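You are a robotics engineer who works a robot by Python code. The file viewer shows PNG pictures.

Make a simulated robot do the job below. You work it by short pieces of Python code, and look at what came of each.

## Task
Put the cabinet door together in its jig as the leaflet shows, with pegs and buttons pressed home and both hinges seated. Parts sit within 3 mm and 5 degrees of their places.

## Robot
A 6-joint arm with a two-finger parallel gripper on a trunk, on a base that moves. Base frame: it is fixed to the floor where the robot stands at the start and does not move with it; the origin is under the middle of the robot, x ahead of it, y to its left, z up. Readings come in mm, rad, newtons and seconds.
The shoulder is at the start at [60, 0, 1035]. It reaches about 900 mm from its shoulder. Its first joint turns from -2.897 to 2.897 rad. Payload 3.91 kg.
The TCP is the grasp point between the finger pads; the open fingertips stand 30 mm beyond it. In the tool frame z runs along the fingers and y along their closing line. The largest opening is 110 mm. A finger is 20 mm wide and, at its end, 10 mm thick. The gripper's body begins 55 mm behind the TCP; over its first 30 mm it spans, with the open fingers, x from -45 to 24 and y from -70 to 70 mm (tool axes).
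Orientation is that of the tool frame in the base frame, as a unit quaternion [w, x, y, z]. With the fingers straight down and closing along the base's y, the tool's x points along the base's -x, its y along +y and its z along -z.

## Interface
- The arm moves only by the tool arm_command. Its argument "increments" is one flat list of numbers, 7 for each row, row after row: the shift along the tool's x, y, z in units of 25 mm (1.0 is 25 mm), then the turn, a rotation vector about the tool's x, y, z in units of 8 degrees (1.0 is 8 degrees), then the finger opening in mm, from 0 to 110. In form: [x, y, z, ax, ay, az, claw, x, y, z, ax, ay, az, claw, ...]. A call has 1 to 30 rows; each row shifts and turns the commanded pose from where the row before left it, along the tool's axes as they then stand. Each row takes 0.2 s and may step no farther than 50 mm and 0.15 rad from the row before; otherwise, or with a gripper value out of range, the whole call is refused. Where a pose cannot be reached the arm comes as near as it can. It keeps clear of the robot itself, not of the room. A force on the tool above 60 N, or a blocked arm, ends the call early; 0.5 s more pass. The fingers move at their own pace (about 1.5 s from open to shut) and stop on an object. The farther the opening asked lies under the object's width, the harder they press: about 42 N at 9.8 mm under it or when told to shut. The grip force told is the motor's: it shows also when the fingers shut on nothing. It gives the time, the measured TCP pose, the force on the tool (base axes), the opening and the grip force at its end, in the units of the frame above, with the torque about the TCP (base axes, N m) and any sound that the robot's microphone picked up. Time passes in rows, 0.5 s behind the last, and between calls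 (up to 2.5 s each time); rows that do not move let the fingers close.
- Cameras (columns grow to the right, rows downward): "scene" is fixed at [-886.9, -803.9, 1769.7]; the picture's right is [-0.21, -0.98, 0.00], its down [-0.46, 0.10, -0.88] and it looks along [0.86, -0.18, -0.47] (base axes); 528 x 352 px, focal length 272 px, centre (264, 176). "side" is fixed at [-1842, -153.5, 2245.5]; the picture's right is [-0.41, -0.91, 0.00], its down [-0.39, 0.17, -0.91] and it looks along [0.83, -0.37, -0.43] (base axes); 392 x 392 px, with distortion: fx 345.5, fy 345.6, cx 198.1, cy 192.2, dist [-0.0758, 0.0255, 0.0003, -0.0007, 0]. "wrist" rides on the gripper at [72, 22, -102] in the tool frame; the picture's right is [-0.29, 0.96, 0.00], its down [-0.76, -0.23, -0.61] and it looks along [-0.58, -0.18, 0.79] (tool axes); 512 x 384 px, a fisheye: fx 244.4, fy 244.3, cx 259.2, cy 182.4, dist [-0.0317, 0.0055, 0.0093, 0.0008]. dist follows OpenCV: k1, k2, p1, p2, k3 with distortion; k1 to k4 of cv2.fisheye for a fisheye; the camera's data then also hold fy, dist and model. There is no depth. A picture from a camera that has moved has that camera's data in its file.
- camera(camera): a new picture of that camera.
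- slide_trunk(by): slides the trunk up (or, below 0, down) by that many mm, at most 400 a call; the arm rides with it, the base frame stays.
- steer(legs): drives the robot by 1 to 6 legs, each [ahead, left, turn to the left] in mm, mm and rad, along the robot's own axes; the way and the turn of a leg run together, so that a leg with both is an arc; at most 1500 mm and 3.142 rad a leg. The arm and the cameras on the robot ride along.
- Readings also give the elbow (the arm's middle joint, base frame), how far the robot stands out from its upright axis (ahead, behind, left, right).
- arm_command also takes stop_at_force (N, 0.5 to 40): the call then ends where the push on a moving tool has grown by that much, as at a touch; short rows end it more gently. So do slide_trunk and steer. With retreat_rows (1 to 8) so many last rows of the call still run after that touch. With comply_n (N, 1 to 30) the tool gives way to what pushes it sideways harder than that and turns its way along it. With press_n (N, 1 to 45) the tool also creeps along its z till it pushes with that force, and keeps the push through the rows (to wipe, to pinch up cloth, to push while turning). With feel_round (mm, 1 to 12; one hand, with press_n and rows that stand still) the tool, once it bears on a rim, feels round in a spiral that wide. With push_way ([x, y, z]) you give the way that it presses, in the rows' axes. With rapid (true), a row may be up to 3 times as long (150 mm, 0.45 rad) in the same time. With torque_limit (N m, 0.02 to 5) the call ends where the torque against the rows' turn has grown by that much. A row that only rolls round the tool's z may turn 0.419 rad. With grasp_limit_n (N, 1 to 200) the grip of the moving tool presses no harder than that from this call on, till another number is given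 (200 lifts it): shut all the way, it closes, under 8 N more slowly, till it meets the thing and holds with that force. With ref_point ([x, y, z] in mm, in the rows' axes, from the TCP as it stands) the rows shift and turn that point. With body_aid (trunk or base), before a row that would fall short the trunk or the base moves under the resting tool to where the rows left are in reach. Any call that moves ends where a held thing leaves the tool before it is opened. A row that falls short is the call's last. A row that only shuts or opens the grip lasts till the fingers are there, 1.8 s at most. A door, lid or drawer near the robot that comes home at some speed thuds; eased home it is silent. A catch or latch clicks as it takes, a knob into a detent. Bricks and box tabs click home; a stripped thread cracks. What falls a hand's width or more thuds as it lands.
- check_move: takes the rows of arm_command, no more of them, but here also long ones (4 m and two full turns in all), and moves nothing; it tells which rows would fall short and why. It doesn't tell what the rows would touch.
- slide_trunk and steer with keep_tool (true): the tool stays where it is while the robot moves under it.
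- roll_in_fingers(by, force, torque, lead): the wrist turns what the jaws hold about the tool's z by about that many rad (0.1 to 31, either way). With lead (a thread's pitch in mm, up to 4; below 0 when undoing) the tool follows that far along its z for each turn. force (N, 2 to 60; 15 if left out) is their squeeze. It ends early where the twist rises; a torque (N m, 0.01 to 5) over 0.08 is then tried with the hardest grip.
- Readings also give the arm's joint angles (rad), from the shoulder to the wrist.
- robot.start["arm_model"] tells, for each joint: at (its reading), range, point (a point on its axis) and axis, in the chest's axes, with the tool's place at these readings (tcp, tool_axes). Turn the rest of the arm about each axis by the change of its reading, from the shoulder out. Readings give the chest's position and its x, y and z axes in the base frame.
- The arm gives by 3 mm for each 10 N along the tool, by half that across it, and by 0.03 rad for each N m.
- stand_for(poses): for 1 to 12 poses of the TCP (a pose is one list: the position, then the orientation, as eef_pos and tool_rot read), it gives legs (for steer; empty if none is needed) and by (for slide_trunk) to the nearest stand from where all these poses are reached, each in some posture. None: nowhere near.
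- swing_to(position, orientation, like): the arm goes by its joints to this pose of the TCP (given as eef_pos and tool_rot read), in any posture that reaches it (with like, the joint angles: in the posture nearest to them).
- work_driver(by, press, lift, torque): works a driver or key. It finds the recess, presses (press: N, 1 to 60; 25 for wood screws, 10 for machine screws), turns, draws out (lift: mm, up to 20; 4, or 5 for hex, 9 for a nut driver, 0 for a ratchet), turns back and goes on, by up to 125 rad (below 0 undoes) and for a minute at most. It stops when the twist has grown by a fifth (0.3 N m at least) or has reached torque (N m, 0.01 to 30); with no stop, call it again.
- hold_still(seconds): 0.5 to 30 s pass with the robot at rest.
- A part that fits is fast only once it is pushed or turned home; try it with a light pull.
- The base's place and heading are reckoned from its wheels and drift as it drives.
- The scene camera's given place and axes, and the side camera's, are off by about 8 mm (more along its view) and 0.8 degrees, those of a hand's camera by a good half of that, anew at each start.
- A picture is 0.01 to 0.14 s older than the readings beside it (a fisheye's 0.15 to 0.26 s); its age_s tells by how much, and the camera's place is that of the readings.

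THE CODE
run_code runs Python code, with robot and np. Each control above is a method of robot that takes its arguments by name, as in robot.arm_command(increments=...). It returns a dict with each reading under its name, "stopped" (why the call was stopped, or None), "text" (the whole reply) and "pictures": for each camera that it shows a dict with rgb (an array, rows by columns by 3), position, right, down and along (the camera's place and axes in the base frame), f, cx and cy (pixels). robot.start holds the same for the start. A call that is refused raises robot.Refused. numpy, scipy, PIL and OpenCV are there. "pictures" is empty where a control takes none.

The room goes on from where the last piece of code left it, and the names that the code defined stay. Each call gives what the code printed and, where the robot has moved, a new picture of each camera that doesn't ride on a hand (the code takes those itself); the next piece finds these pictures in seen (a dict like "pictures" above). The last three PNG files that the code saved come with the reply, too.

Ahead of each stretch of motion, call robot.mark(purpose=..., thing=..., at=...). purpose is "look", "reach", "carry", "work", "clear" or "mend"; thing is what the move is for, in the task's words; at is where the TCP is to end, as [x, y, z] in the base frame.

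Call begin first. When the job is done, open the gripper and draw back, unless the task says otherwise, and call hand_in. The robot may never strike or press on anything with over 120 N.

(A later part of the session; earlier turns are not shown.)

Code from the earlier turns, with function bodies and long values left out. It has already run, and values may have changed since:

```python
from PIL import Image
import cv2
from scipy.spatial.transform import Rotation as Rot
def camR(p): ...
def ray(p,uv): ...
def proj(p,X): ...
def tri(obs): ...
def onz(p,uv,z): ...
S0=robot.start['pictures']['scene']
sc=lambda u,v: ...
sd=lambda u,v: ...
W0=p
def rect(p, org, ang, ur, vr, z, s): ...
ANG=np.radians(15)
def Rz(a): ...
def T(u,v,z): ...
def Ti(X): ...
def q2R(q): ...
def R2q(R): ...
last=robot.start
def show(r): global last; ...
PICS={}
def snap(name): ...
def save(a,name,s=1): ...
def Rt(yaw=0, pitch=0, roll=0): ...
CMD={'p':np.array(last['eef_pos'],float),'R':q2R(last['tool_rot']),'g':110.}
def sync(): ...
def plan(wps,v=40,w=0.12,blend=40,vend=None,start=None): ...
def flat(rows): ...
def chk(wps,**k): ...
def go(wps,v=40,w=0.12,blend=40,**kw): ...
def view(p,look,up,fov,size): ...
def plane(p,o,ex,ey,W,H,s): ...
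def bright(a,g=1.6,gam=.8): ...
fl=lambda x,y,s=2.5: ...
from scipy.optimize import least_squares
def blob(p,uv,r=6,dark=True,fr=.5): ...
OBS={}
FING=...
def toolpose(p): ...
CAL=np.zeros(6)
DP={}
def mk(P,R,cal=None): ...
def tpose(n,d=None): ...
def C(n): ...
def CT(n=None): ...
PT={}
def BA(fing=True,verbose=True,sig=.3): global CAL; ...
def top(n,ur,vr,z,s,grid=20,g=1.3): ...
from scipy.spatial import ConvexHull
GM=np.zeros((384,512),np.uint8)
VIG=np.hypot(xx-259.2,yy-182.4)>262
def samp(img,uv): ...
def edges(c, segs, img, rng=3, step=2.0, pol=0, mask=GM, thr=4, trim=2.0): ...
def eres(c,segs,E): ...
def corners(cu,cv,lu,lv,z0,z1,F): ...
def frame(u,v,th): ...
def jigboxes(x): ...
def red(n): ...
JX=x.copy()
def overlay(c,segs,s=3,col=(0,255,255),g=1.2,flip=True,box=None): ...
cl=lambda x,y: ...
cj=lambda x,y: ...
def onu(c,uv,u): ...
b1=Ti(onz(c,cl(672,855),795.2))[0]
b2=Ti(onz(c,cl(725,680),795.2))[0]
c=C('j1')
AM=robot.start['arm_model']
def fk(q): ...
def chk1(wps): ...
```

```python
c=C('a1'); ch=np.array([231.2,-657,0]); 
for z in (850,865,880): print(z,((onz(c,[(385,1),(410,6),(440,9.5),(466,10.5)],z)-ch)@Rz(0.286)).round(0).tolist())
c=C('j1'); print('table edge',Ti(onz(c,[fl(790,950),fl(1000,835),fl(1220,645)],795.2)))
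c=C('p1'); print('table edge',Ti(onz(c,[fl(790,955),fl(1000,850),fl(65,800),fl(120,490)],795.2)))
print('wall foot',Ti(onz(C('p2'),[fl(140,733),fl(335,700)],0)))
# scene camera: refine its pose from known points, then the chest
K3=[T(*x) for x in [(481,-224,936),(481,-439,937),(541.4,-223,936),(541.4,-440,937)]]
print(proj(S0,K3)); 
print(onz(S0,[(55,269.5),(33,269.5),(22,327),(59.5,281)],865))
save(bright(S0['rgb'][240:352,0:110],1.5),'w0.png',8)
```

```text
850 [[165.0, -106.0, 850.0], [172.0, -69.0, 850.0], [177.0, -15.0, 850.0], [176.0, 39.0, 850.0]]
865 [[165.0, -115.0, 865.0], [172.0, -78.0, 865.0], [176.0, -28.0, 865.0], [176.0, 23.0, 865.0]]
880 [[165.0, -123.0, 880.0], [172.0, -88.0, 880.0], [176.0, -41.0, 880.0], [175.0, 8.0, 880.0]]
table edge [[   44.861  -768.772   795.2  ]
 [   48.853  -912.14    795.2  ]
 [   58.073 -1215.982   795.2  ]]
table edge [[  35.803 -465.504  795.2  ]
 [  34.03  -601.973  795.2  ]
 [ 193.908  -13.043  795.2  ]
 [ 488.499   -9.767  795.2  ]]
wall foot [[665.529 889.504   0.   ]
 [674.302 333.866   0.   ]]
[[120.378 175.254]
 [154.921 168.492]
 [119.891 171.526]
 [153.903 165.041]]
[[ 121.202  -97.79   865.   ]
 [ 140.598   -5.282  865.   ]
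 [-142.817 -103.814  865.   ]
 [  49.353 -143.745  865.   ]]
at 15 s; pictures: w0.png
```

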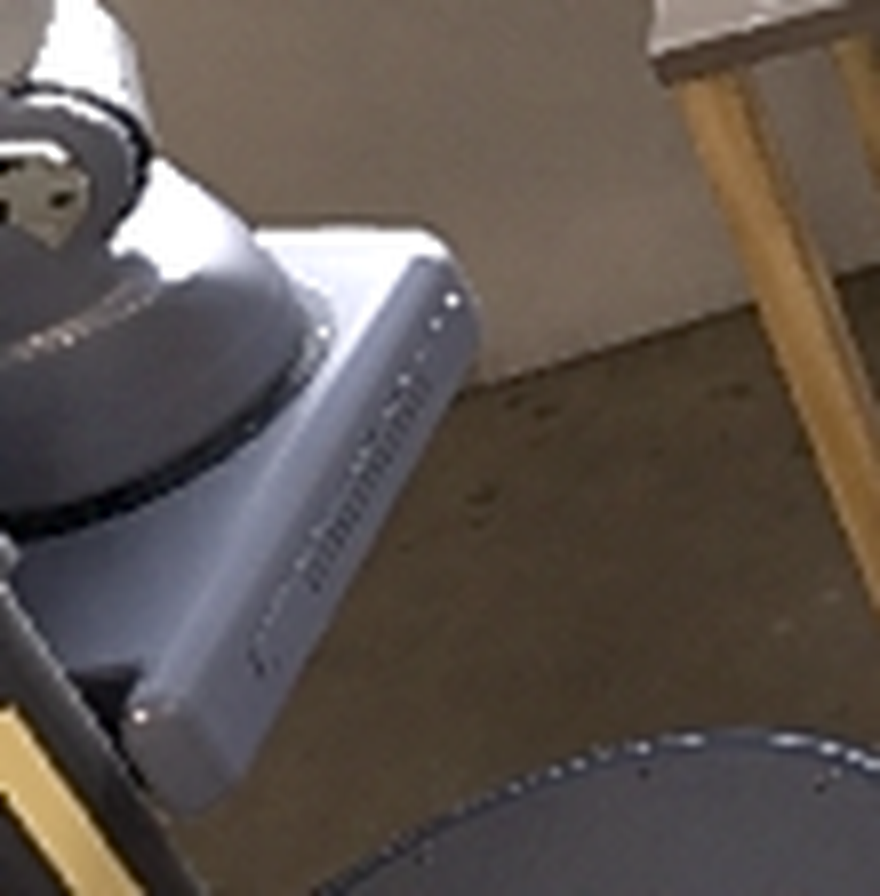

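```python
robot.mark(purpose='reach',thing='plain stile',at=list(T(298,-166,1010)))
r=show(robot.steer(legs=[[66,0,0]])); print(r['text'])
p=snap('p3'); save(bright(p['rgb'][::-1,::-1].copy(),1.2),'w0.png',2.5)
```

```text
stop None | t 16.2 | tab [ 300.251 -164.516 1009.6  ] | F [0.0, 0.1, 0.0] M [-0.01, -0.04, -0.01] | gap 109.8 0.0 | q [-0.668, 0.679, 0.0, 1.173, 0.002, 1.29, 0.695]
t: 16.2
eef_pos: [654.6, -196.2, 1009.6]
tool_rot: [-0.001, -0.13, 0.992, 0.0]
ft_force: [0.0, 0.1, 0.0]
wrist_torque: [-0.01, -0.04, -0.01]
finger_gap: 109.8
grasp_force: 0.0
joint angles: [-0.668, 0.679, 0.0, 1.173, 0.002, 1.29, 0.695]
elbow: [473.3, -457.0, 1334.3]
trunk travel left (down, up): [-475.0, 115.0]
robot x, y, heading: [298.9, -639.5, 0.292]
stands out: [523.0, 296.0, 394.0, 296.0]
chest position: [296.6, -638.3, 1034.5]
chest axes: [[0.9593, 0.2825, -0.0008], [-0.2825, 0.9593, -0.0012], [0.0004, 0.0014, 1.0]]
at 16 s; pictures: scene, side, w0.png
```

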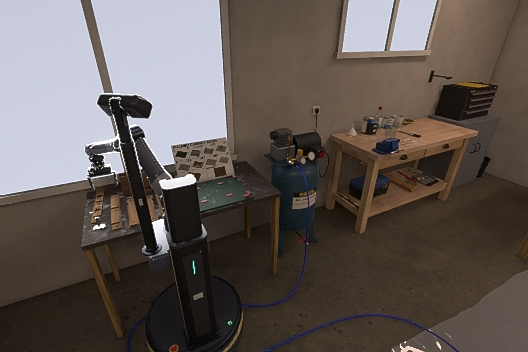

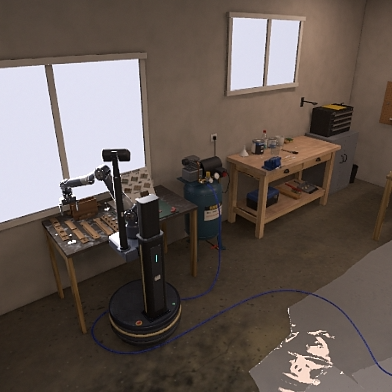

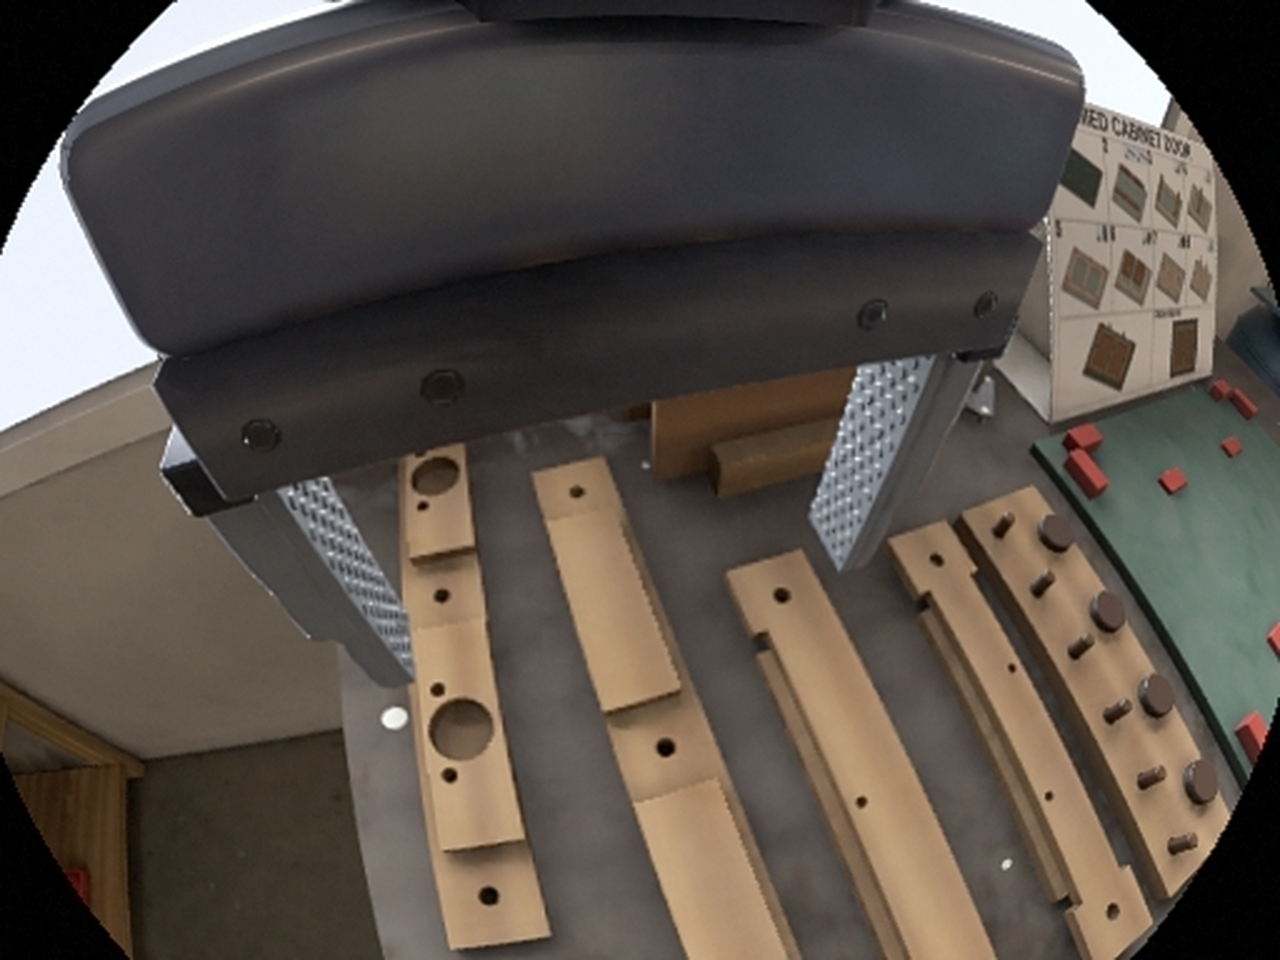

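```python
def auto(n,ks,add=True,mask=GM,dia=None):
    c=C(n)
    for k in ks:
        uv=proj(c,PT[k])[0]
        if not(6<uv[0]<505 and 6<uv[1]<377) or mask[int(uv[1])-3:int(uv[1])+4,int(uv[0])-3:int(uv[0])+4].any(): continue
        dist=np.linalg.norm(PT[k]-c['position']); d=dia or (6 if k in('rab','mb1','mb2') or k[:2]=='wd' else 8 if k[:2]=='hd' else 10)
        r=int(np.ceil(d/2*244/dist+3)); u2,rr=blob(PICS[n],uv,r,dark=k[:2]!='wd'); u2,rr=blob(PICS[n],u2,r,dark=k[:2]!='wd')
        print(k,(u2-uv).round(2),'mm',(Ti(onz(c,u2,PT[k][2]))[0]-Ti(PT[k]))[:2].round(2),'dia',round(2*rr*dist/244,1))
        if add: OBS.setdefault(k,{})[n]=u2
auto('p3',['ps2','hs1','hs2','hd1','hd2','rab','ra2','m1','mb1','mb2','m2','wd1'])
c=C('p3'); u,_=blob(PICS['p3'],fl(577,491),6); print('ps3',Ti(onz(c,u,805.2)));u,_=blob(PICS['p3'],fl(423,506),4); print('hd3',Ti(onz(c,u,815.2)))
```

```text
ps2 [0.15 1.33] mm [ 1.78 -0.37] dia 9.6
hs1 [-0.14  1.71] mm [ 2.13 -0.7 ] dia 9.9
hs2 [-0.49  0.86] mm [ 1.28 -0.92] dia 8.6
hd1 [-0.23  1.54] mm [ 1.95 -0.67] dia 7.6
hd2 [-0.21  1.18] mm [ 1.62 -0.54] dia 7.5
rab [0.42 1.45] mm [ 2.   -0.23] dia 5.5
ra2 [0.48 1.02] mm [ 1.75 -0.01] dia 8.7
m1 [0.33 1.53] mm [ 2.36 -0.48] dia 8.8
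mb1 [0.56 1.34] mm [ 2.22 -0.08] dia 5.0
mb2 [0.55 1.2 ] mm [ 2.08 -0.15] dia 4.8
m2 [0.58 0.98] mm [ 1.94 -0.03] dia 8.3
wd1 [0.36 1.25] mm [ 2.   -0.24] dia 5.2
ps3 [[ 476.002 -181.75   805.2  ]]
hd3 [[485.067 -82.349 815.2  ]]
at 16 s; pictures: none, as the robot has not moved
```

```python
for n in PICS: PICS[n]['ep']=0 if n!='p3' else 1
EPOCH=1; EP={0:np.zeros(3)}; EO=T(250,-500,0); MASK={}
_snap=snap
def snap(name):
    p=_snap(name); p['ep']=EPOCH; p['gap']=last['finger_gap']; p['cmd']=(CMD['p'].copy(),CMD['R'].copy()); return p
def tpose(n,d=None,ep=None):
    p=PICS[n]
    if 'tp' not in p: p['tp']=toolpose(p)
    P,R=p['tp']; d=DP.get(n,np.zeros(6)) if d is None else d
    P=P+d[:3];R=Rot.from_rotvec(np.radians(d[3:])).as_matrix()@R
    e=(EP if ep is None else ep).get(p['ep'])
    if e is not None:
        Q=Rz(np.radians(e[2])); P=EO+Q@(P-EO)+np.array([e[0],e[1],0]); R=Q@R
    return P,R
JV=['j1','p1','a1','l1','p2','p3']
def jigedges(n,rng=1.5,only=None):
    c=C(n);ids=[];B=jigboxes(JX)
    for bi,b in enumerate(B):
        if only is not None and bi not in only: continue
        h=ConvexHull(proj(c,b)).vertices; ids+=[(bi,h[k],h[(k+1)%len(h)]) for k in range(len(h))]
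    E=edges(c,[(B[b][i],B[b][j]) for b,i,j in ids],red(n),rng,2.5,pol=1,thr=12,trim=1.5,mask=MASK.get(n,GM))
    I=np.array(ids)[E[:,0].astype(int)]
    return I,E
JONLY={}
def BA(verbose=False,sig=.3,rng=1.5,jig=True):
    global CAL,JX
    ks=[k for k in OBS if len(OBS[k])>1]; ns=sorted({n for k in ks for n in OBS[k]}|set(JV)); es=sorted(EP)
    X0=np.array([tri([(C(n),uv) for n,uv in OBS[k].items()])[0] for k in ks])
    idx={n:[i for i,k in enumerate(ks) if n in OBS[k]] for n in ns}; uvs={n:np.array([OBS[ks[i]][n] for i in idx[n]]) for n in ns}
    JE={n:jigedges(n,rng,JONLY.get(n)) for n in JV}
    o1=6+16;o2=o1+3*len(es);o3=o2+6*len(ns)
    def f(x):
        cal=x[:6];B=np.array(jigboxes(x[6:o1]));ep=dict(zip(es,x[o1:o2].reshape(-1,3)));d=x[o2:o3].reshape(-1,6);X=x[o3:].reshape(-1,3);r=[]
        for j,n in enumerate(ns):
            c=mk(*tpose(n,d[j],ep),cal)
            if idx[n]: r.append(((proj(c,X[idx[n]])-uvs[n])/sig).ravel())
            if n in JE and len(JE[n][1]):
                I,E=JE[n];A=B[I[:,0],I[:,1]];Y=A+(B[I[:,0],I[:,2]]-A)*E[:,1:2]
                r.append(((proj(c,Y)-E[:,2:4])*E[:,4:6]).sum(1)/1.2)
        r.append((d/np.array([.4,.4,.4,.05,.05,.05])).ravel()); r.append(cal/np.array([4,4,4,.5,.5,.5])); r.append((x[o1:o2].reshape(-1,3)/[3,3,.3]).ravel())
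        c=mk(np.zeros(3),np.eye(3),cal)
        for Xf,uv,s in FING: r.append((proj(c,Xf)[0]-uv)/s)
        return np.concatenate(r)
    s=least_squares(f,np.r_[CAL,JX,np.ravel([EP[e] for e in es]),np.ravel([DP.get(n,np.zeros(6)) for n in ns]),X0.ravel()],loss='soft_l1',f_scale=1.,max_nfev=25)
    CAL=s.x[:6];JX=s.x[6:o1]; sd=np.sqrt(np.diag(np.linalg.inv(s.jac.T@s.jac)))
    for j,e in enumerate(es): EP[e]=s.x[o1+3*j:o1+3*j+3]
    for j,n in enumerate(ns): DP[n]=s.x[o2+6*j:o2+6*j+6]
    for k,X in zip(ks,s.x[o3:].reshape(-1,3)): PT[k]=X
    print('cal',CAL,'sd',sd[:6],'cost',round(s.cost),len(s.fun)-len(s.x)); print('jig',JX.round(2),'sd',sd[6:10]); print('ep',EP)
    print({n:DP[n].round(2).tolist() for n in ns})
    if verbose:
        for k in ks: print(k,Ti(PT[k]).round(2),{n:np.round(proj(C(n),PT[k])[0]-uv,1).tolist() for n,uv in OBS[k].items()})
EP[0]=np.array([1.9,0.2,0.]); JX[0]+=1.9
BA(True)
c=C('p3'); u,_=blob(PICS['p3'],fl(577,491),6); PT['ps3']=onz(c,u,PT['ps2'][2])[0]; OBS['ps3']={'p3':u}; print('ps3',Ti(PT['ps3']))
```

```text
cal [-0.598 -3.116  1.08  -0.65   0.379 -0.366] sd [0.568 0.409 0.748 0.11  0.07  0.06 ] cost 49 799
jig [ 246.57 -784.68    1.04  810.78   15.37    4.58  200.89  150.58   99.44   19.23   19.8    39.2    40.36   87.61  200.17  149.64] sd [1.241 0.901 0.108 0.952]
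ep {0: array([2.017, 0.483, 0.014])}
{'a1': [0.33, -0.06, -0.02, 0.01, -0.01, -0.03], 'j1': [-1.57, -0.19, 0.1, -0.01, 0.01, 0.02], 'l1': [0.14, 0.11, 0.08, 0.01, -0.01, 0.01], 'p1': [-0.26, 0.22, -0.32, -0.01, 0.01, 0.04], 'p2': [0.33, -0.06, -0.05, -0.01, -0.0, -0.02], 'p3': [-0.03, -0.01, 0.16, 0.02, 0.0, -0.0]}
ps1 [ 127.22 -188.32  805.51] {'p1': [0.0, -0.0], 'p2': [0.0, 0.0]}
ps2 [ 301.69 -185.2   805.05] {'p1': [0.0, -0.1], 'p2': [0.0, 0.0], 'p3': [-0.0, 0.0]}
hs1 [247.9  -80.31 805.31] {'p1': [-0.0, -0.1], 'p2': [-0.0, 0.1], 'p3': [0.0, -0.1]}
hs2 [422.34 -86.25 804.75] {'p1': [0.0, -0.0], 'p2': [-0.1, -0.0], 'p3': [0.1, 0.0]}
hd1 [311.54 -76.41 814.43] {'p1': [-0.0, -0.0], 'p2': [-0.0, 0.1], 'p3': [0.0, -0.1]}
hd2 [359.18 -78.19 814.79] {'p1': [0.0, -0.0], 'p2': [0.0, -0.0], 'p3': [-0.0, 0.0]}
ra1 [ 113.03 -277.89  815.27] {'p1': [0.0, -0.0], 'p2': [0.0, 0.0]}
rab [ 237.53 -266.65  815.  ] {'p1': [-0.1, -0.0], 'p2': [0.1, 0.1], 'j1': [0.1, -0.1], 'p3': [-0.0, 0.0]}
ra2 [ 362.61 -273.75  814.3 ] {'p2': [0.1, -0.1], 'j1': [0.0, 0.0], 'p3': [-0.1, 0.1]}
m1 [ 102.54 -382.78  815.59] {'p1': [-0.0, 0.1], 'p2': [-0.0, 0.0], 'p3': [0.0, -0.1]}
mb1 [ 187.39 -373.33  815.36] {'p1': [0.0, 0.1], 'p2': [0.0, -0.1], 'j1': [-0.0, -0.1], 'p3': [-0.1, -0.0]}
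mb2 [ 267.21 -391.04  815.09] {'p1': [-0.0, 0.0], 'p2': [0.1, 0.0], 'j1': [0.0, -0.1], 'p3': [-0.0, -0.0]}
m2 [ 352.06 -381.96  814.73] {'p1': [-0.0, -0.1], 'j1': [0.0, 0.0], 'p3': [0.0, 0.0]}
wd1 [ 163.85 -341.02  796.55] {'p1': [0.0, -0.1], 'p2': [-0.0, -0.0], 'j1': [-0.0, 0.0], 'p3': [0.0, 0.1]}
wd2 [  231.2  -1079.01   796.54] {'j1': [0.0, 0.0], 'p1': [-0.0, -0.0]}
wd3 [  340.41 -1119.85   796.01] {'j1': [-0.2, 0.1], 'p1': [0.1, 0.0], 'l1': [0.0, -0.1]}
ps3 [ 475.29  -181.992  805.052]
at 16 s; pictures: none, as the robot has not moved
```

```python
def resync(n):
    CMD['p'],CMD['R']=tpose(n)
def fs(n,box=None,s=2.5,g=1.2):
    a=PICS[n]['rgb']
    if box: a=a[box[1]:box[3],box[0]:box[2]]
    a=bright(a[::-1,::-1].copy(),g); return np.array(Image.fromarray(a).resize((int(a.shape[1]*s),int(a.shape[0]*s)),Image.LANCZOS))
def pose(n):
    P,R=tpose(n); e=np.degrees(Rot.from_matrix(R@Rt(0).T).as_rotvec())@Rz(ANG); 
    x=Rz(-ANG)@R; return Ti(P).round(2),'yaw',round(np.degrees(np.arctan2(-x[1,0],-x[0,0])),2),'zaxis deg',np.degrees(x[:2,2]).round(2)
resync('p3')
G=T(301.7,-185.2,827.7); RG=Rt(1.04)
robot.mark(purpose='reach',thing='plain stile',at=list(G))
go([(G+[0,0,70],RG,68),(G,RG,68)],v=30)
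snap('g1'); print(pose('g1')); save(fs('g1'),'w0.png')
```

```text
stop None | t 18.4 | tab [ 302.262 -184.829  829.9  ] | F [1.1, -0.8, 4.2] M [0.13, 0.04, 0.03] | gap 68.3 0.2 | q [-0.634, 0.929, 0.0, 1.351, 0.0, 0.86, 0.639]
  err [0.447 0.504 2.2  ] [ 0.     0.    -0.055]
(array([ 302.88, -185.43,  829.87]), 'yaw', np.float64(1.1), 'zaxis deg', array([ 0.05, -0.05]))
at 18 s; pictures: scene, side, w0.png
```

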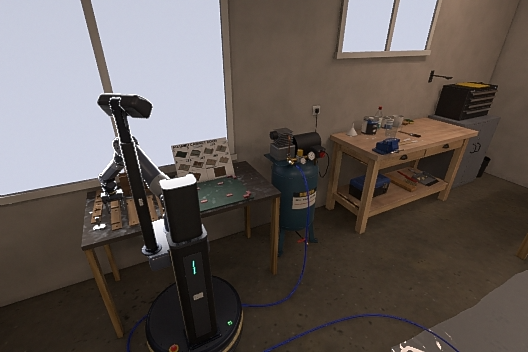

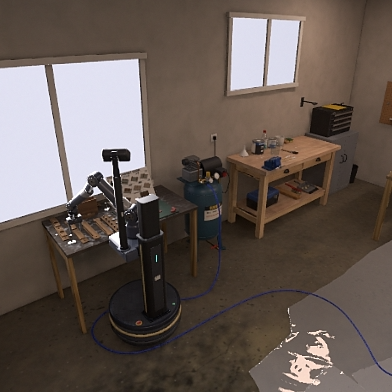

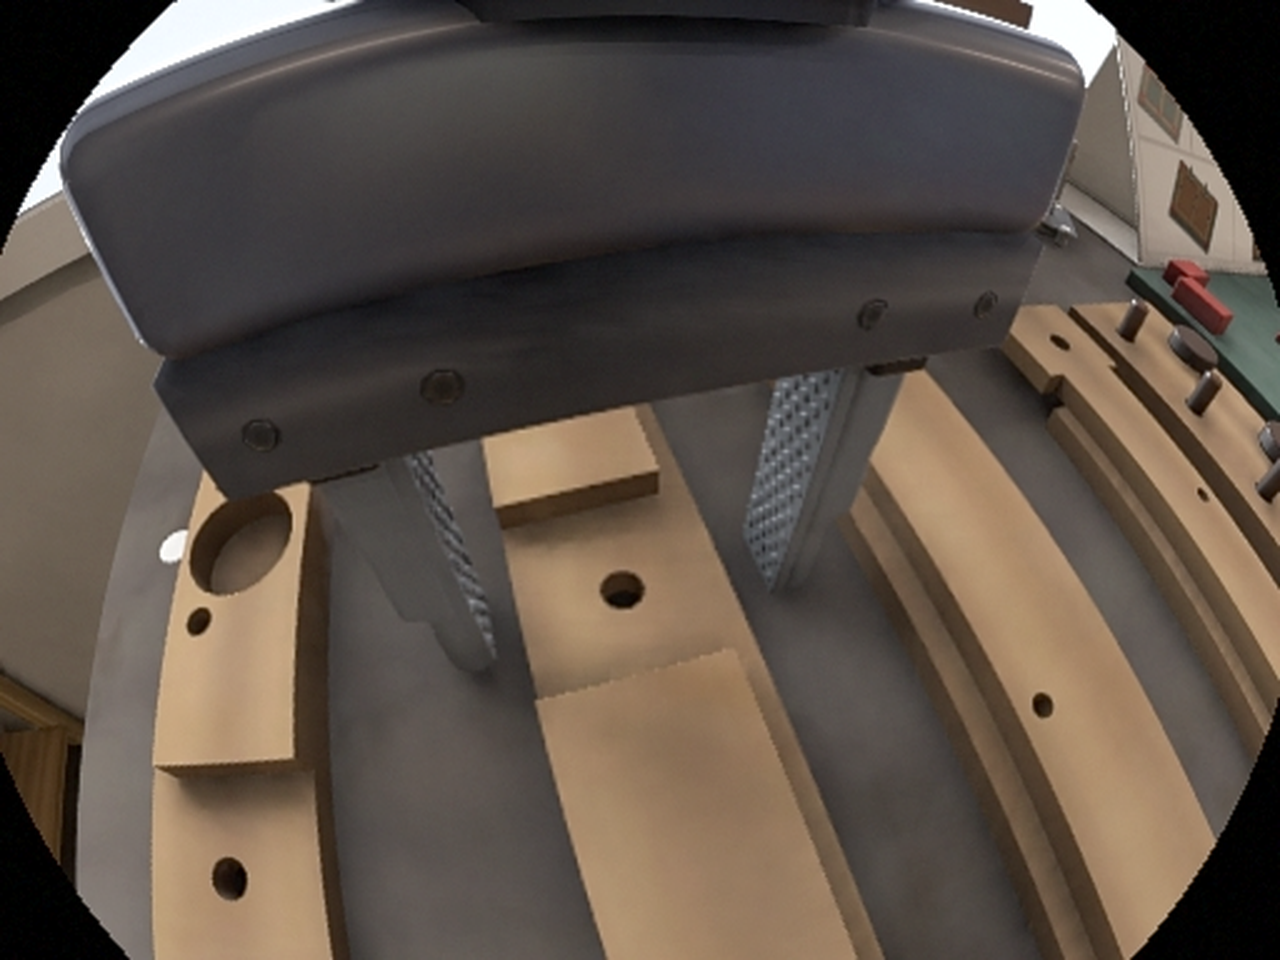

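```python
GB=np.zeros((384,512),np.uint8)
cv2.fillPoly(GB,[np.array([fl(*q) for q in [(1100,0),(1095,100),(1050,240),(1010,355),(225,505),(150,390),(50,160),(70,0)]]).round().astype(np.int32)],1); GB[VIG]=1
def gmask(gap):
    m=GB.copy();c=CT()
    for s in(-1,1):
        X=[(x,s*(gap/2+y),z) for x in(-11,11) for y,z in((-1,33),(12,33),(22,5),(28,-55),(-1,-55))]
        uv=proj(c,X); cv2.fillConvexPoly(m,uv[ConvexHull(uv).vertices].round().astype(np.int32),1)
    return m
MASK['g1']=gmask(68)
auto('g1',['ps2','hs1','hd1','rab','mb2','m2'],mask=MASK['g1'])
c=CT('g1'); segs=[]
for s in(-1,1):
    y=s*68.3/2
    segs+=[(np.array([10,y,30.]),np.array([-10,y,30.])),(np.array([10,y,30.]),np.array([10,y,-50.])),(np.array([-10,y,30.]),np.array([-10,y,-50.]))]
save(overlay(c,segs,8,g=2,box=(170,100,340,240)),'w0.png')
```

```text
ps2 [ 1.51 -0.12] mm [0.15 0.88] dia 9.5
hs1 [ 1.1  -0.56] mm [-0.32  0.84] dia 9.6
hd1 [ 1.57 -0.54] mm [-0.17  1.33] dia 7.0
rab [-0.23 -0.41] mm [-0.29 -0.02] dia 5.6
mb2 [-0.78  0.94] mm [ 0.44 -2.58] dia 4.1
m2 [-0.33  1.31] mm [ 1.92 -2.76] dia 6.7
at 18 s; pictures: w0.png
```

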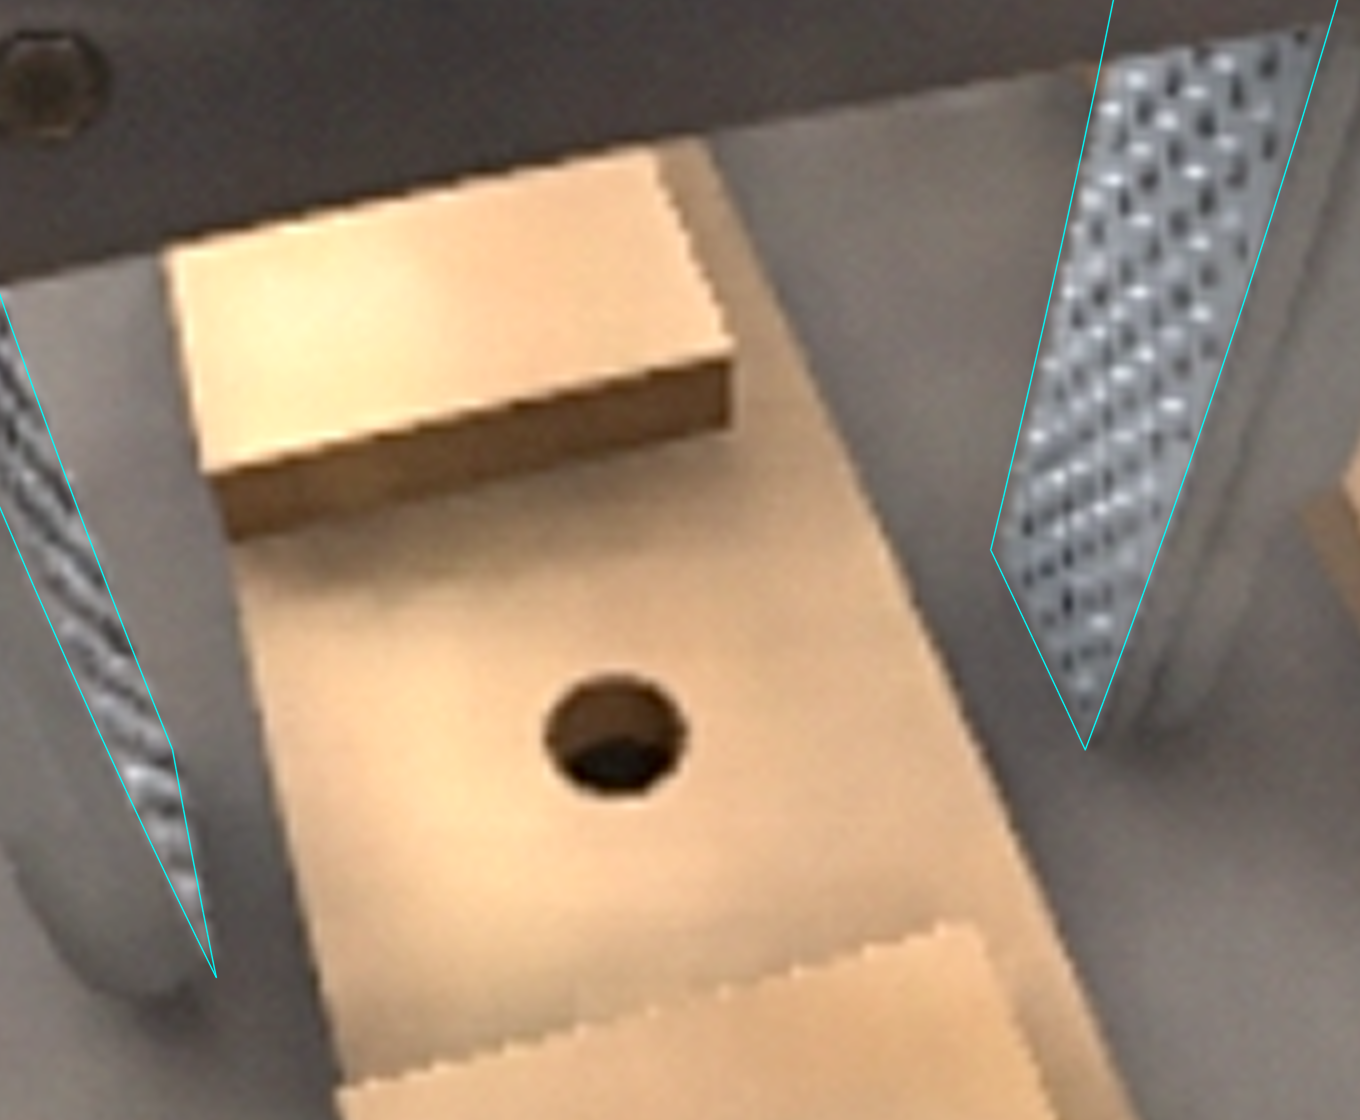

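```python
BA(True)
print(pose('g1'))
```

```text
cal [-0.637 -3.257  0.961 -0.61   0.413 -0.326] sd [0.567 0.413 0.752 0.099 0.068 0.062] cost 55 809
jig [ 246.67 -783.9     1.08  810.83   15.38    4.62  200.8   150.53   99.35   19.17   19.78   39.21   40.3    87.56  200.04  149.57] sd [1.144 0.852 0.105 0.965]
ep {0: array([2.038, 0.955, 0.056])}
{'a1': [0.4, -0.0, -0.02, 0.01, -0.02, -0.04], 'g1': [0.17, -0.24, -0.5, 0.05, 0.01, -0.03], 'j1': [-1.67, -0.16, 0.08, -0.01, 0.01, 0.03], 'l1': [0.1, 0.11, 0.08, 0.01, -0.01, 0.0], 'p1': [-0.28, 0.28, -0.25, -0.03, 0.01, 0.04], 'p2': [0.35, -0.18, 0.11, -0.03, -0.01, -0.02], 'p3': [-0.21, 0.21, 0.37, 0.01, 0.0, 0.02]}
ps1 [ 127.06 -187.92  806.06] {'p1': [0.0, -0.0], 'p2': [0.0, 0.0]}
ps2 [ 301.49 -184.57  805.39] {'p1': [0.0, -0.1], 'p2': [0.1, 0.0], 'p3': [0.2, 0.0], 'g1': [-0.1, 0.0]}
hs1 [247.69 -79.9  805.45] {'p1': [-0.2, -0.1], 'p2': [-0.1, 0.1], 'p3': [0.0, -0.1], 'g1': [0.1, 0.0]}
hs2 [421.89 -85.82 805.3 ] {'p1': [0.0, -0.0], 'p2': [-0.2, 0.0], 'p3': [0.1, 0.0]}
hd1 [311.11 -75.96 814.91] {'p1': [-0.0, -0.1], 'p2': [-0.0, 0.0], 'p3': [0.1, -0.2], 'g1': [-0.0, 0.1]}
hd2 [358.81 -77.8  815.33] {'p1': [-0.0, -0.0], 'p2': [-0.0, 0.0], 'p3': [0.0, -0.0]}
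ra1 [ 112.93 -277.43  815.72] {'p1': [0.0, -0.0], 'p2': [0.0, 0.0]}
rab [ 237.26 -266.09  815.45] {'p1': [-0.0, -0.1], 'p2': [0.1, 0.0], 'j1': [0.0, -0.1], 'p3': [0.0, -0.1], 'g1': [-0.0, 0.1]}
ra2 [ 362.25 -273.14  814.84] {'p2': [0.0, -0.0], 'j1': [0.0, -0.0], 'p3': [-0.0, 0.1]}
m1 [ 102.5  -382.26  815.97] {'p1': [-0.0, 0.1], 'p2': [-0.1, 0.0], 'p3': [0.0, -0.1]}
mb1 [ 187.28 -372.75  815.78] {'p1': [0.1, 0.1], 'p2': [0.0, -0.0], 'j1': [-0.0, -0.1], 'p3': [-0.0, -0.0]}
mb2 [ 267.   -390.4   815.82] {'p1': [0.0, 0.1], 'p2': [-0.1, 0.1], 'j1': [0.1, -0.1], 'p3': [-0.1, 0.1], 'g1': [0.1, -0.2]}
m2 [ 351.72 -381.3   815.59] {'p1': [0.0, 0.1], 'j1': [0.2, 0.1], 'p3': [-0.1, 0.2], 'g1': [0.0, -0.3]}
wd1 [ 163.73 -340.46  797.02] {'p1': [0.0, -0.1], 'p2': [-0.0, -0.0], 'j1': [-0.0, 0.0], 'p3': [0.0, 0.1]}
wd2 [  231.55 -1078.28   796.21] {'j1': [0.0, 0.0], 'p1': [-0.0, -0.0]}
wd3 [  340.99 -1119.42   795.35] {'j1': [-0.2, 0.1], 'p1': [0.2, 0.0], 'l1': [0.0, -0.1]}
(array([ 302.97, -185.7 ,  829.36]), 'yaw', np.float64(1.08), 'zaxis deg', array([ 0.04, -0.01]))
at 18 s; pictures: none, as the robot has not moved
```

```python
def stile_segs(F,side,z0):
    # local a along length, b across; rebate on 'side' (+1/-1)
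    S=[];o=-side*25;i=side*25;r=side*17
    def L(a,b): S.append((F(*a),F(*b)))
    for b in(o,i):
        L((-200,b,z0),(200,b,z0))
    L((-200,i,z0+10),(200,i,z0+10))
    for a0,a1 in((-200,-150),(-25,25),(150,200)): L((a0,o,z0+10),(a1,o,z0+10))
    for a0,a1 in((-150,-25),(25,150)):
        L((a0,o,z0+20),(a1,o,z0+20));L((a0,r,z0+20),(a1,r,z0+20))
        for a in(a0,a1): L((a,o,z0+20),(a,r,z0+20));L((a,o,z0+10),(a,r,z0+10))
    for a in(-200,200): L((a,o,z0),(a,i,z0));L((a,o,z0+10),(a,i,z0+10))
    return S
def ang(a,b): d=Ti(PT[b])-Ti(PT[a]); return np.degrees(np.arctan2(d[1],d[0]))
h=Ti(PT['hs2']);print(ang('hs1','hs2'),ang('ps1','ps2'),ang('ra1','ra2'),ang('m1','m2'))
S=stile_segs(frame(h[0],h[1],ang('hs1','hs2')),1,795.4)
h=Ti(PT['ps2']);S+=stile_segs(frame(h[0],h[1],ang('ps1','ps2')),-1,795.4)
h=Ti((PT['ra1']+PT['ra2'])/2);F=frame(h[0],h[1],ang('ra1','ra2'))
S+=[(F(-100,25,z),F(100,25,z)) for z in(795.4,805.4)]+[(F(-108,17,z),F(108,17,z)) for z in(815.4,805.4)]
save(overlay(C('g1'),S,4,g=1.6,box=(20,0,470,230)),'w0.png')
```

```text
-1.9477570459121922 1.0994637100091573 0.9851087521771514 0.220203764182881
at 18 s; pictures: w0.png
```

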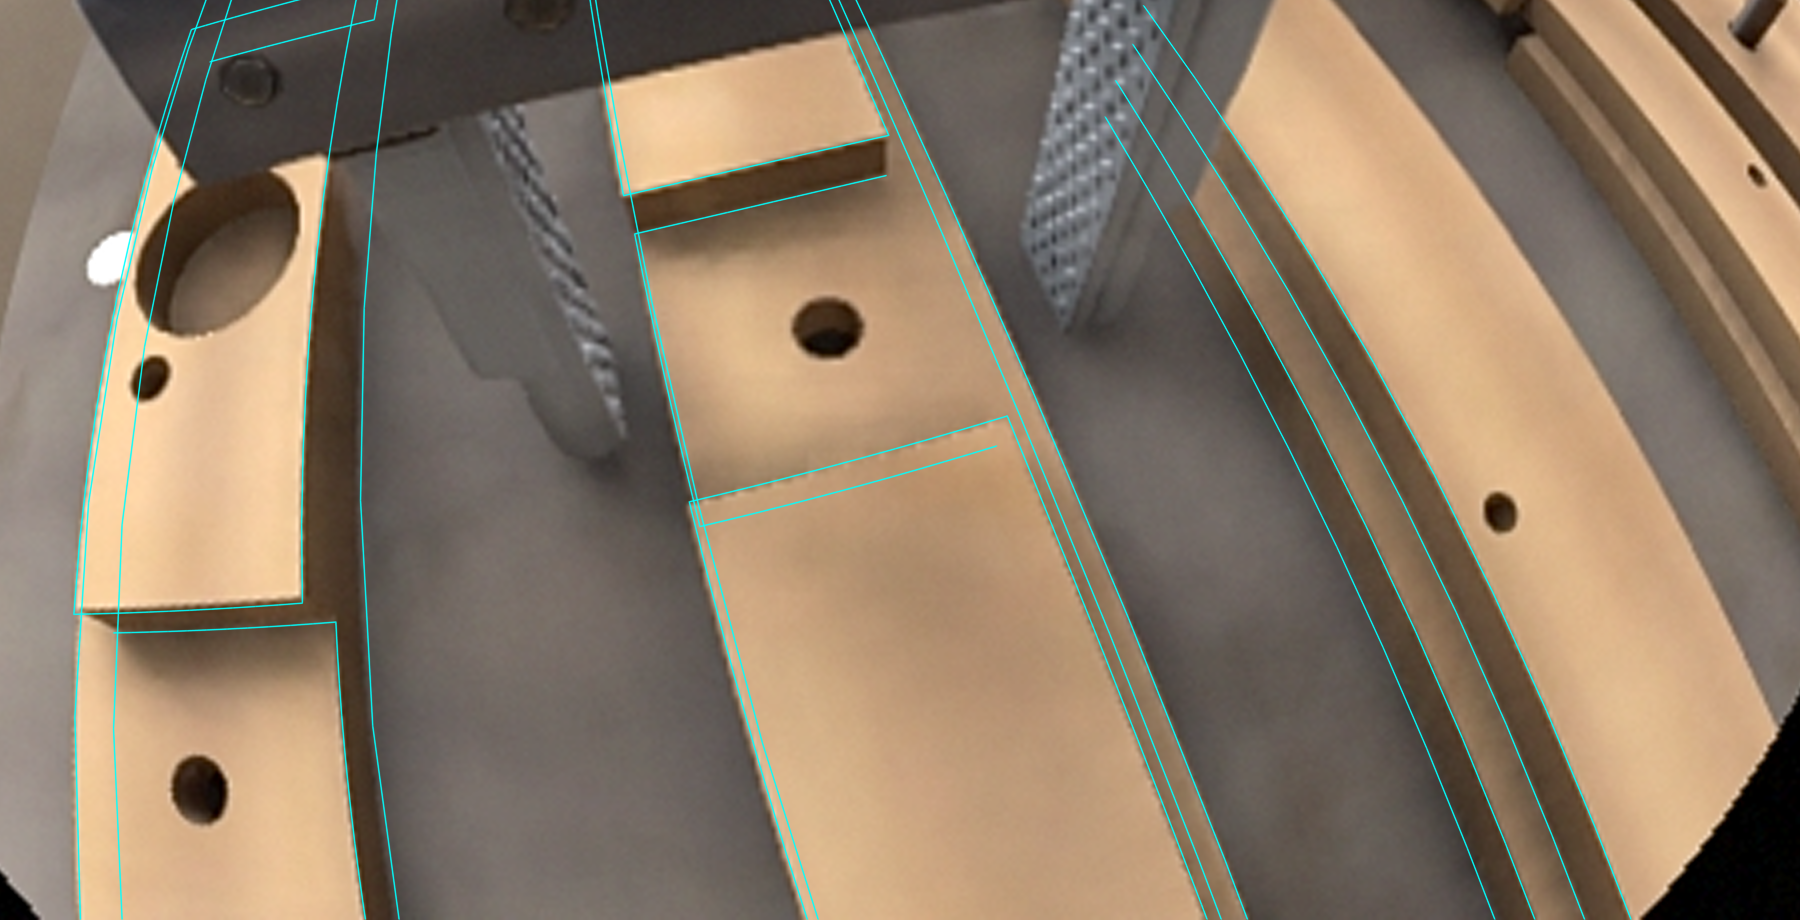

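```python
FING=[((X[0],X[1],26.5),uv,s) for X,uv,s in FING]
CAL[2]-=3.3; JX[3]+=3.3
BA()
print({k:Ti(PT[k]).round(1).tolist() for k in('ps2','hs2','rab','m1','m2','wd1','wd2')})
resync('g1'); CMD['p']=CMD['p']+[0,0,-1.5]
h=Ti(PT['ps2']); G=T(h[0],h[1],831.2); RG=Rt(1.1)
def grip(g,n=1,**kw):
    r=show(robot.arm_command(increments=[0,0,0,0,0,0,float(g)]*n,**kw)); CMD['g']=float(g); return r
rows,e=plan([(G,RG,60)]); rows=np.vstack([rows,[0,0,0,0,0,0,36]])
show(robot.arm_command(increments=flat(rows))); CMD['p'],CMD['R'],CMD['g']=G,RG,36.
snap('g2'); print(pose('g2')); save(fs('g2'),'w0.png')
```

```text
cal [-0.987 -3.318 -1.856 -0.591  0.392 -0.287] sd [0.588 0.42  0.803 0.098 0.067 0.061] cost 56 810
jig [ 246.48 -783.7     1.05  813.68   15.48    4.65  200.67  150.43   99.18   19.19   19.71   39.13   40.28   87.51  199.89  149.4 ] sd [1.131 0.888 0.104 1.   ]
ep {0: array([2.09 , 1.122, 0.067])}
{'a1': [0.14, 0.06, -0.06, 0.02, -0.0, -0.04], 'g1': [0.14, -0.24, -0.47, 0.05, 0.01, -0.03], 'j1': [-2.08, -0.17, 0.01, -0.01, 0.01, 0.03], 'l1': [0.47, 0.14, 0.15, 0.01, -0.03, 0.01], 'p1': [-0.43, 0.25, -0.23, -0.03, 0.01, 0.04], 'p2': [0.39, -0.28, 0.14, -0.03, -0.01, -0.03], 'p3': [-0.18, 0.21, 0.39, 0.0, 0.0, 0.02]}
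{'ps2': [301.7, -184.6, 808.3], 'hs2': [422.2, -86.0, 808.1], 'rab': [237.5, -266.1, 818.3], 'm1': [102.7, -382.1, 818.9], 'm2': [351.8, -381.4, 818.4], 'wd1': [163.9, -340.4, 799.9], 'wd2': [231.2, -1077.8, 799.1]}
stop None | t 19.5 | tab [ 301.929 -182.98   832.9  ] | F [-0.8, 0.0, -0.1] M [0.07, -0.02, 0.0] | gap 49.4 42.1 | q [-0.637, 0.922, 0.0, 1.353, 0.0, 0.867, 0.642]
(array([ 302.  , -183.91,  833.33]), 'yaw', np.float64(1.13), 'zaxis deg', array([-0.09, -0.06]))
at 20 s; pictures: scene, side, w0.png
```

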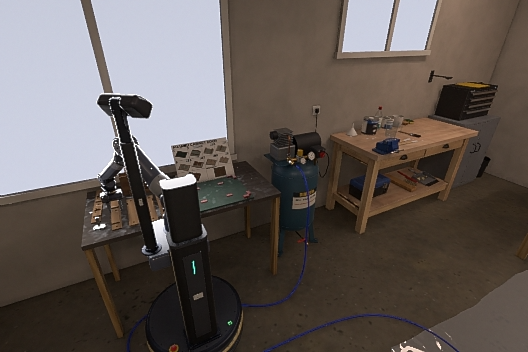

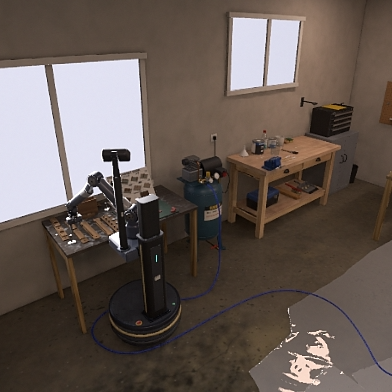

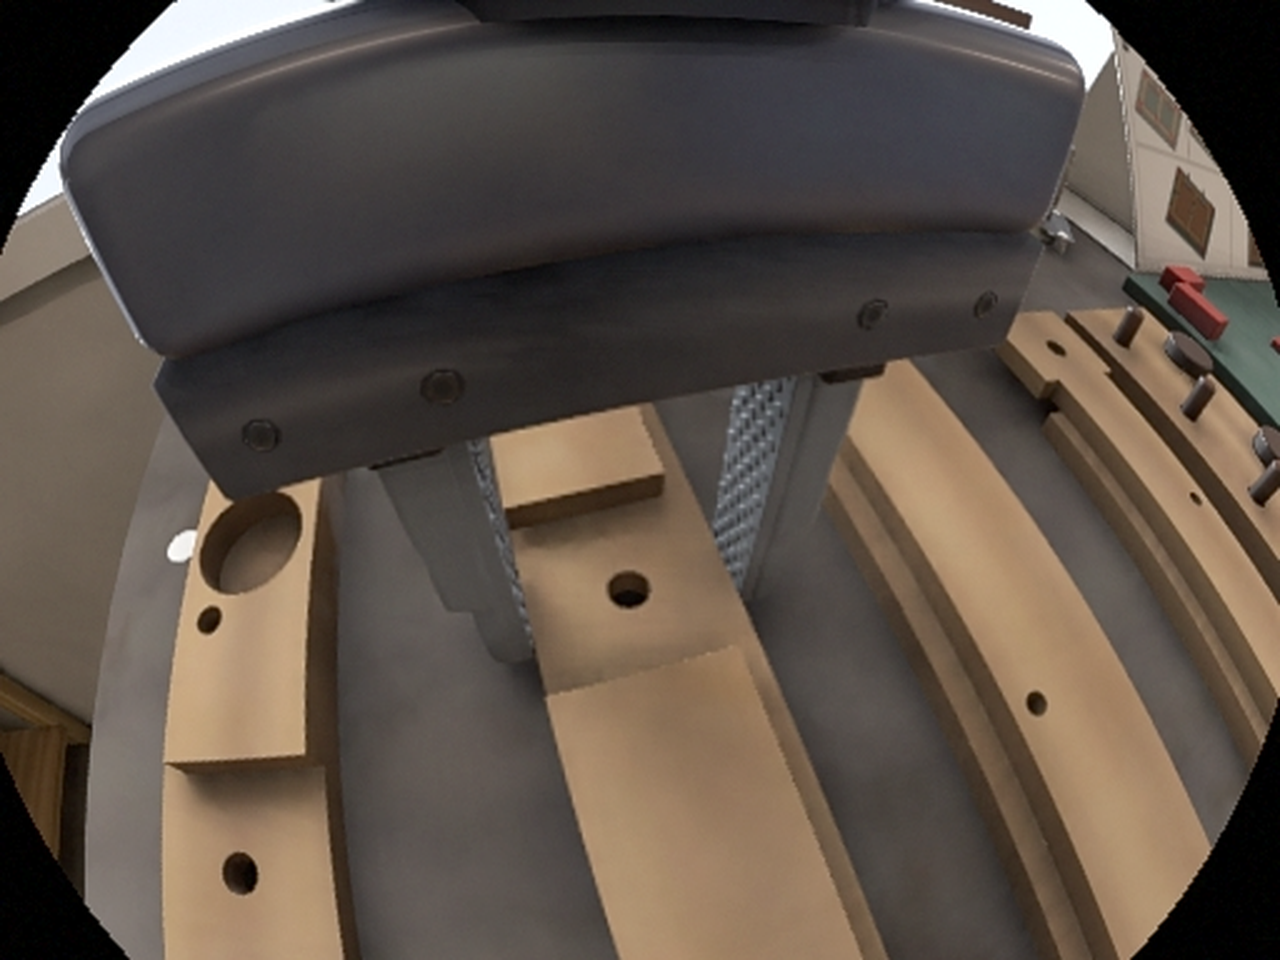

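```python
ZT=798.5
OB={'panels':((480,553),(-442,-222),(ZT,941)),'rack':((452,575),(-410,-270),(ZT,830)),'hingeA':((135,185),(-135,-65),(ZT,900)),'hingeB':((445,515),(-580,-515),(ZT,900)),
'tray':((80,380),(-515,-420),(ZT,856)),'wall':((675,900),(-1300,200),(0,2000)),'chest':((-300,20),(-620,-380),(700,875)),'armbase':((-200,-15),(-590,-410),(875,1120)),'jig':((65,425),(-1012,-555),(ZT,835)),'table':((40,680),(-1220,-10),(700,ZT))}
def boxpts(xr,yr,zr,st=12):
    g=[np.linspace(a,b,max(2,int((b-a)/st)+1)) for a,b in(xr,yr,zr)]
    P=np.array(np.meshgrid(*g,indexing='ij')).reshape(3,-1).T
    on=np.zeros(len(P),bool)
    for k,(a,b) in enumerate((xr,yr,zr)): on|=np.isclose(P[:,k],a)|np.isclose(P[:,k],b)
    return P[on]
BODY=np.vstack([boxpts((-45,24),(-70,70),(-85,-55)),boxpts((-45,35),(-80,80),(-130,-85)),boxpts((24,100),(-5,50),(-135,-85)),boxpts((-48,48),(-48,48),(-250,-130))])
def sdist(P,b):
    lo=np.array([x[0] for x in b]);hi=np.array([x[1] for x in b]);d=np.maximum(lo-P,P-hi)
    return np.linalg.norm(np.maximum(d,0),axis=1)+np.minimum(d.max(1),0)
def leafd(P):
    d=np.c_[((440+(P[:,2]-ZT)*0.70)-P[:,0])*.82,P[:,1]+600,-1010-P[:,1],P[:,2]-1060]
    return np.linalg.norm(np.maximum(d,0),axis=1)+np.minimum(d.max(1),0)
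def clear(wps,held=None,skip=(),**k):
    rows,_=plan(wps,v=8,w=.03,**k);P,R=CMD['p'].copy(),CMD['R'].copy();best={}
    for r in rows:
        P=P+R@r[:3]*25;R=R@Rot.from_rotvec(np.radians(r[3:6]*8)).as_matrix();g=min(r[6],110)
        fing=np.vstack([boxpts((-10,10),(s*g/2,s*(g/2+10)) if s>0 else (s*(g/2+10),s*g/2),(-55,30),10) for s in(-1,1)])
        for nm,pts in(('body',BODY),('fing',fing),('held',held)):
            if pts is None: continue
            X=Ti(P+pts@R.T)
            for o in list(OB)+['leaflet']:
                if o in skip: continue
                d=(leafd(X) if o=='leaflet' else sdist(X,OB[o])).min()
                if d<best.get((nm,o),(1e9,))[0]: best[(nm,o)]=(round(float(d)),Ti(P).round().tolist())
    print({k:v for k,v in best.items() if v[0]<30})
def J(a,b,z): return frame(*JX[:3])(a,b,z)
resync('g2')
STILE=boxpts((-200,200),(-25,25),(14.6,34.6))
wps=[(T(298,-184,905),Rt(2)),(T(265,-235,925),Rt(25)),(T(190,-580,925),Rt(75)),(J(-125,0,885),Rt(90+JX[2]))]
clear(wps,STILE,skip=('table',)); chk(wps)
```

```text
{('body', 'hingeA'): (26, [302.0, -184.0, 836.0]), ('fing', 'jig'): (20, [122.0, -784.0, 885.0]), ('held', 'panels'): (15, [294.0, -191.0, 901.0]), ('held', 'hingeA'): (26, [302.0, -184.0, 836.0]), ('held', 'tray'): (8, [144.0, -719.0, 898.0]), ('held', 'jig'): (15, [122.0, -786.0, 885.0])}
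22 every row is in reach
at 20 s; pictures: scene, side
```

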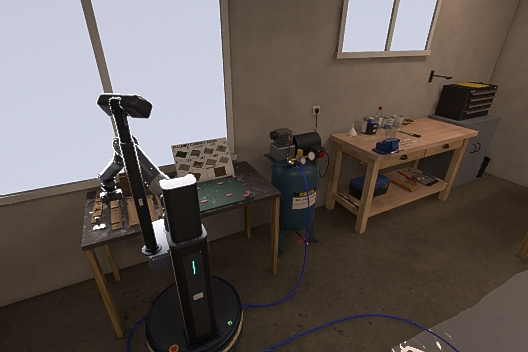

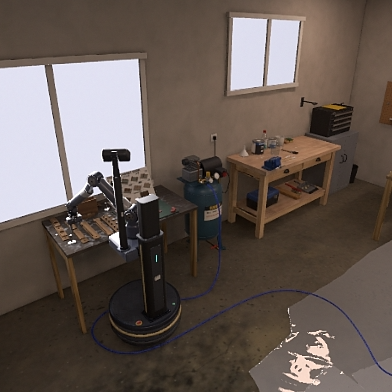

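```python
wps=[(T(298,-184,905),Rt(2)),(T(262,-232,930),Rt(25)),(T(185,-580,930),Rt(75)),(J(-125,0,905),Rt(90+JX[2]))]
robot.mark(purpose='carry',thing='plain stile',at=list(J(-125,0,848.5)))
go(wps,v=38,w=.1)
snap('c1'); print(pose('c1')); save(fs('c1'),'w0.png')
```

```text
stop None | t 25.1 | tab [ 118.813 -787.173  899.4  ] | F [-0.1, 0.2, -2.3] M [0.01, -0.02, 0.02] | gap 49.4 41.7 | q [0.948, 0.51, 0.0, 1.866, 0.003, 0.768, -2.508]
  err [-2.293 -1.844 -5.6  ] [ 0.092 -0.069 -0.199]
(array([ 119.12, -787.7 ,  899.53]), 'yaw', np.float64(90.72), 'zaxis deg', array([0.09, 0.13]))
at 25 s; pictures: scene, side, w0.png
```

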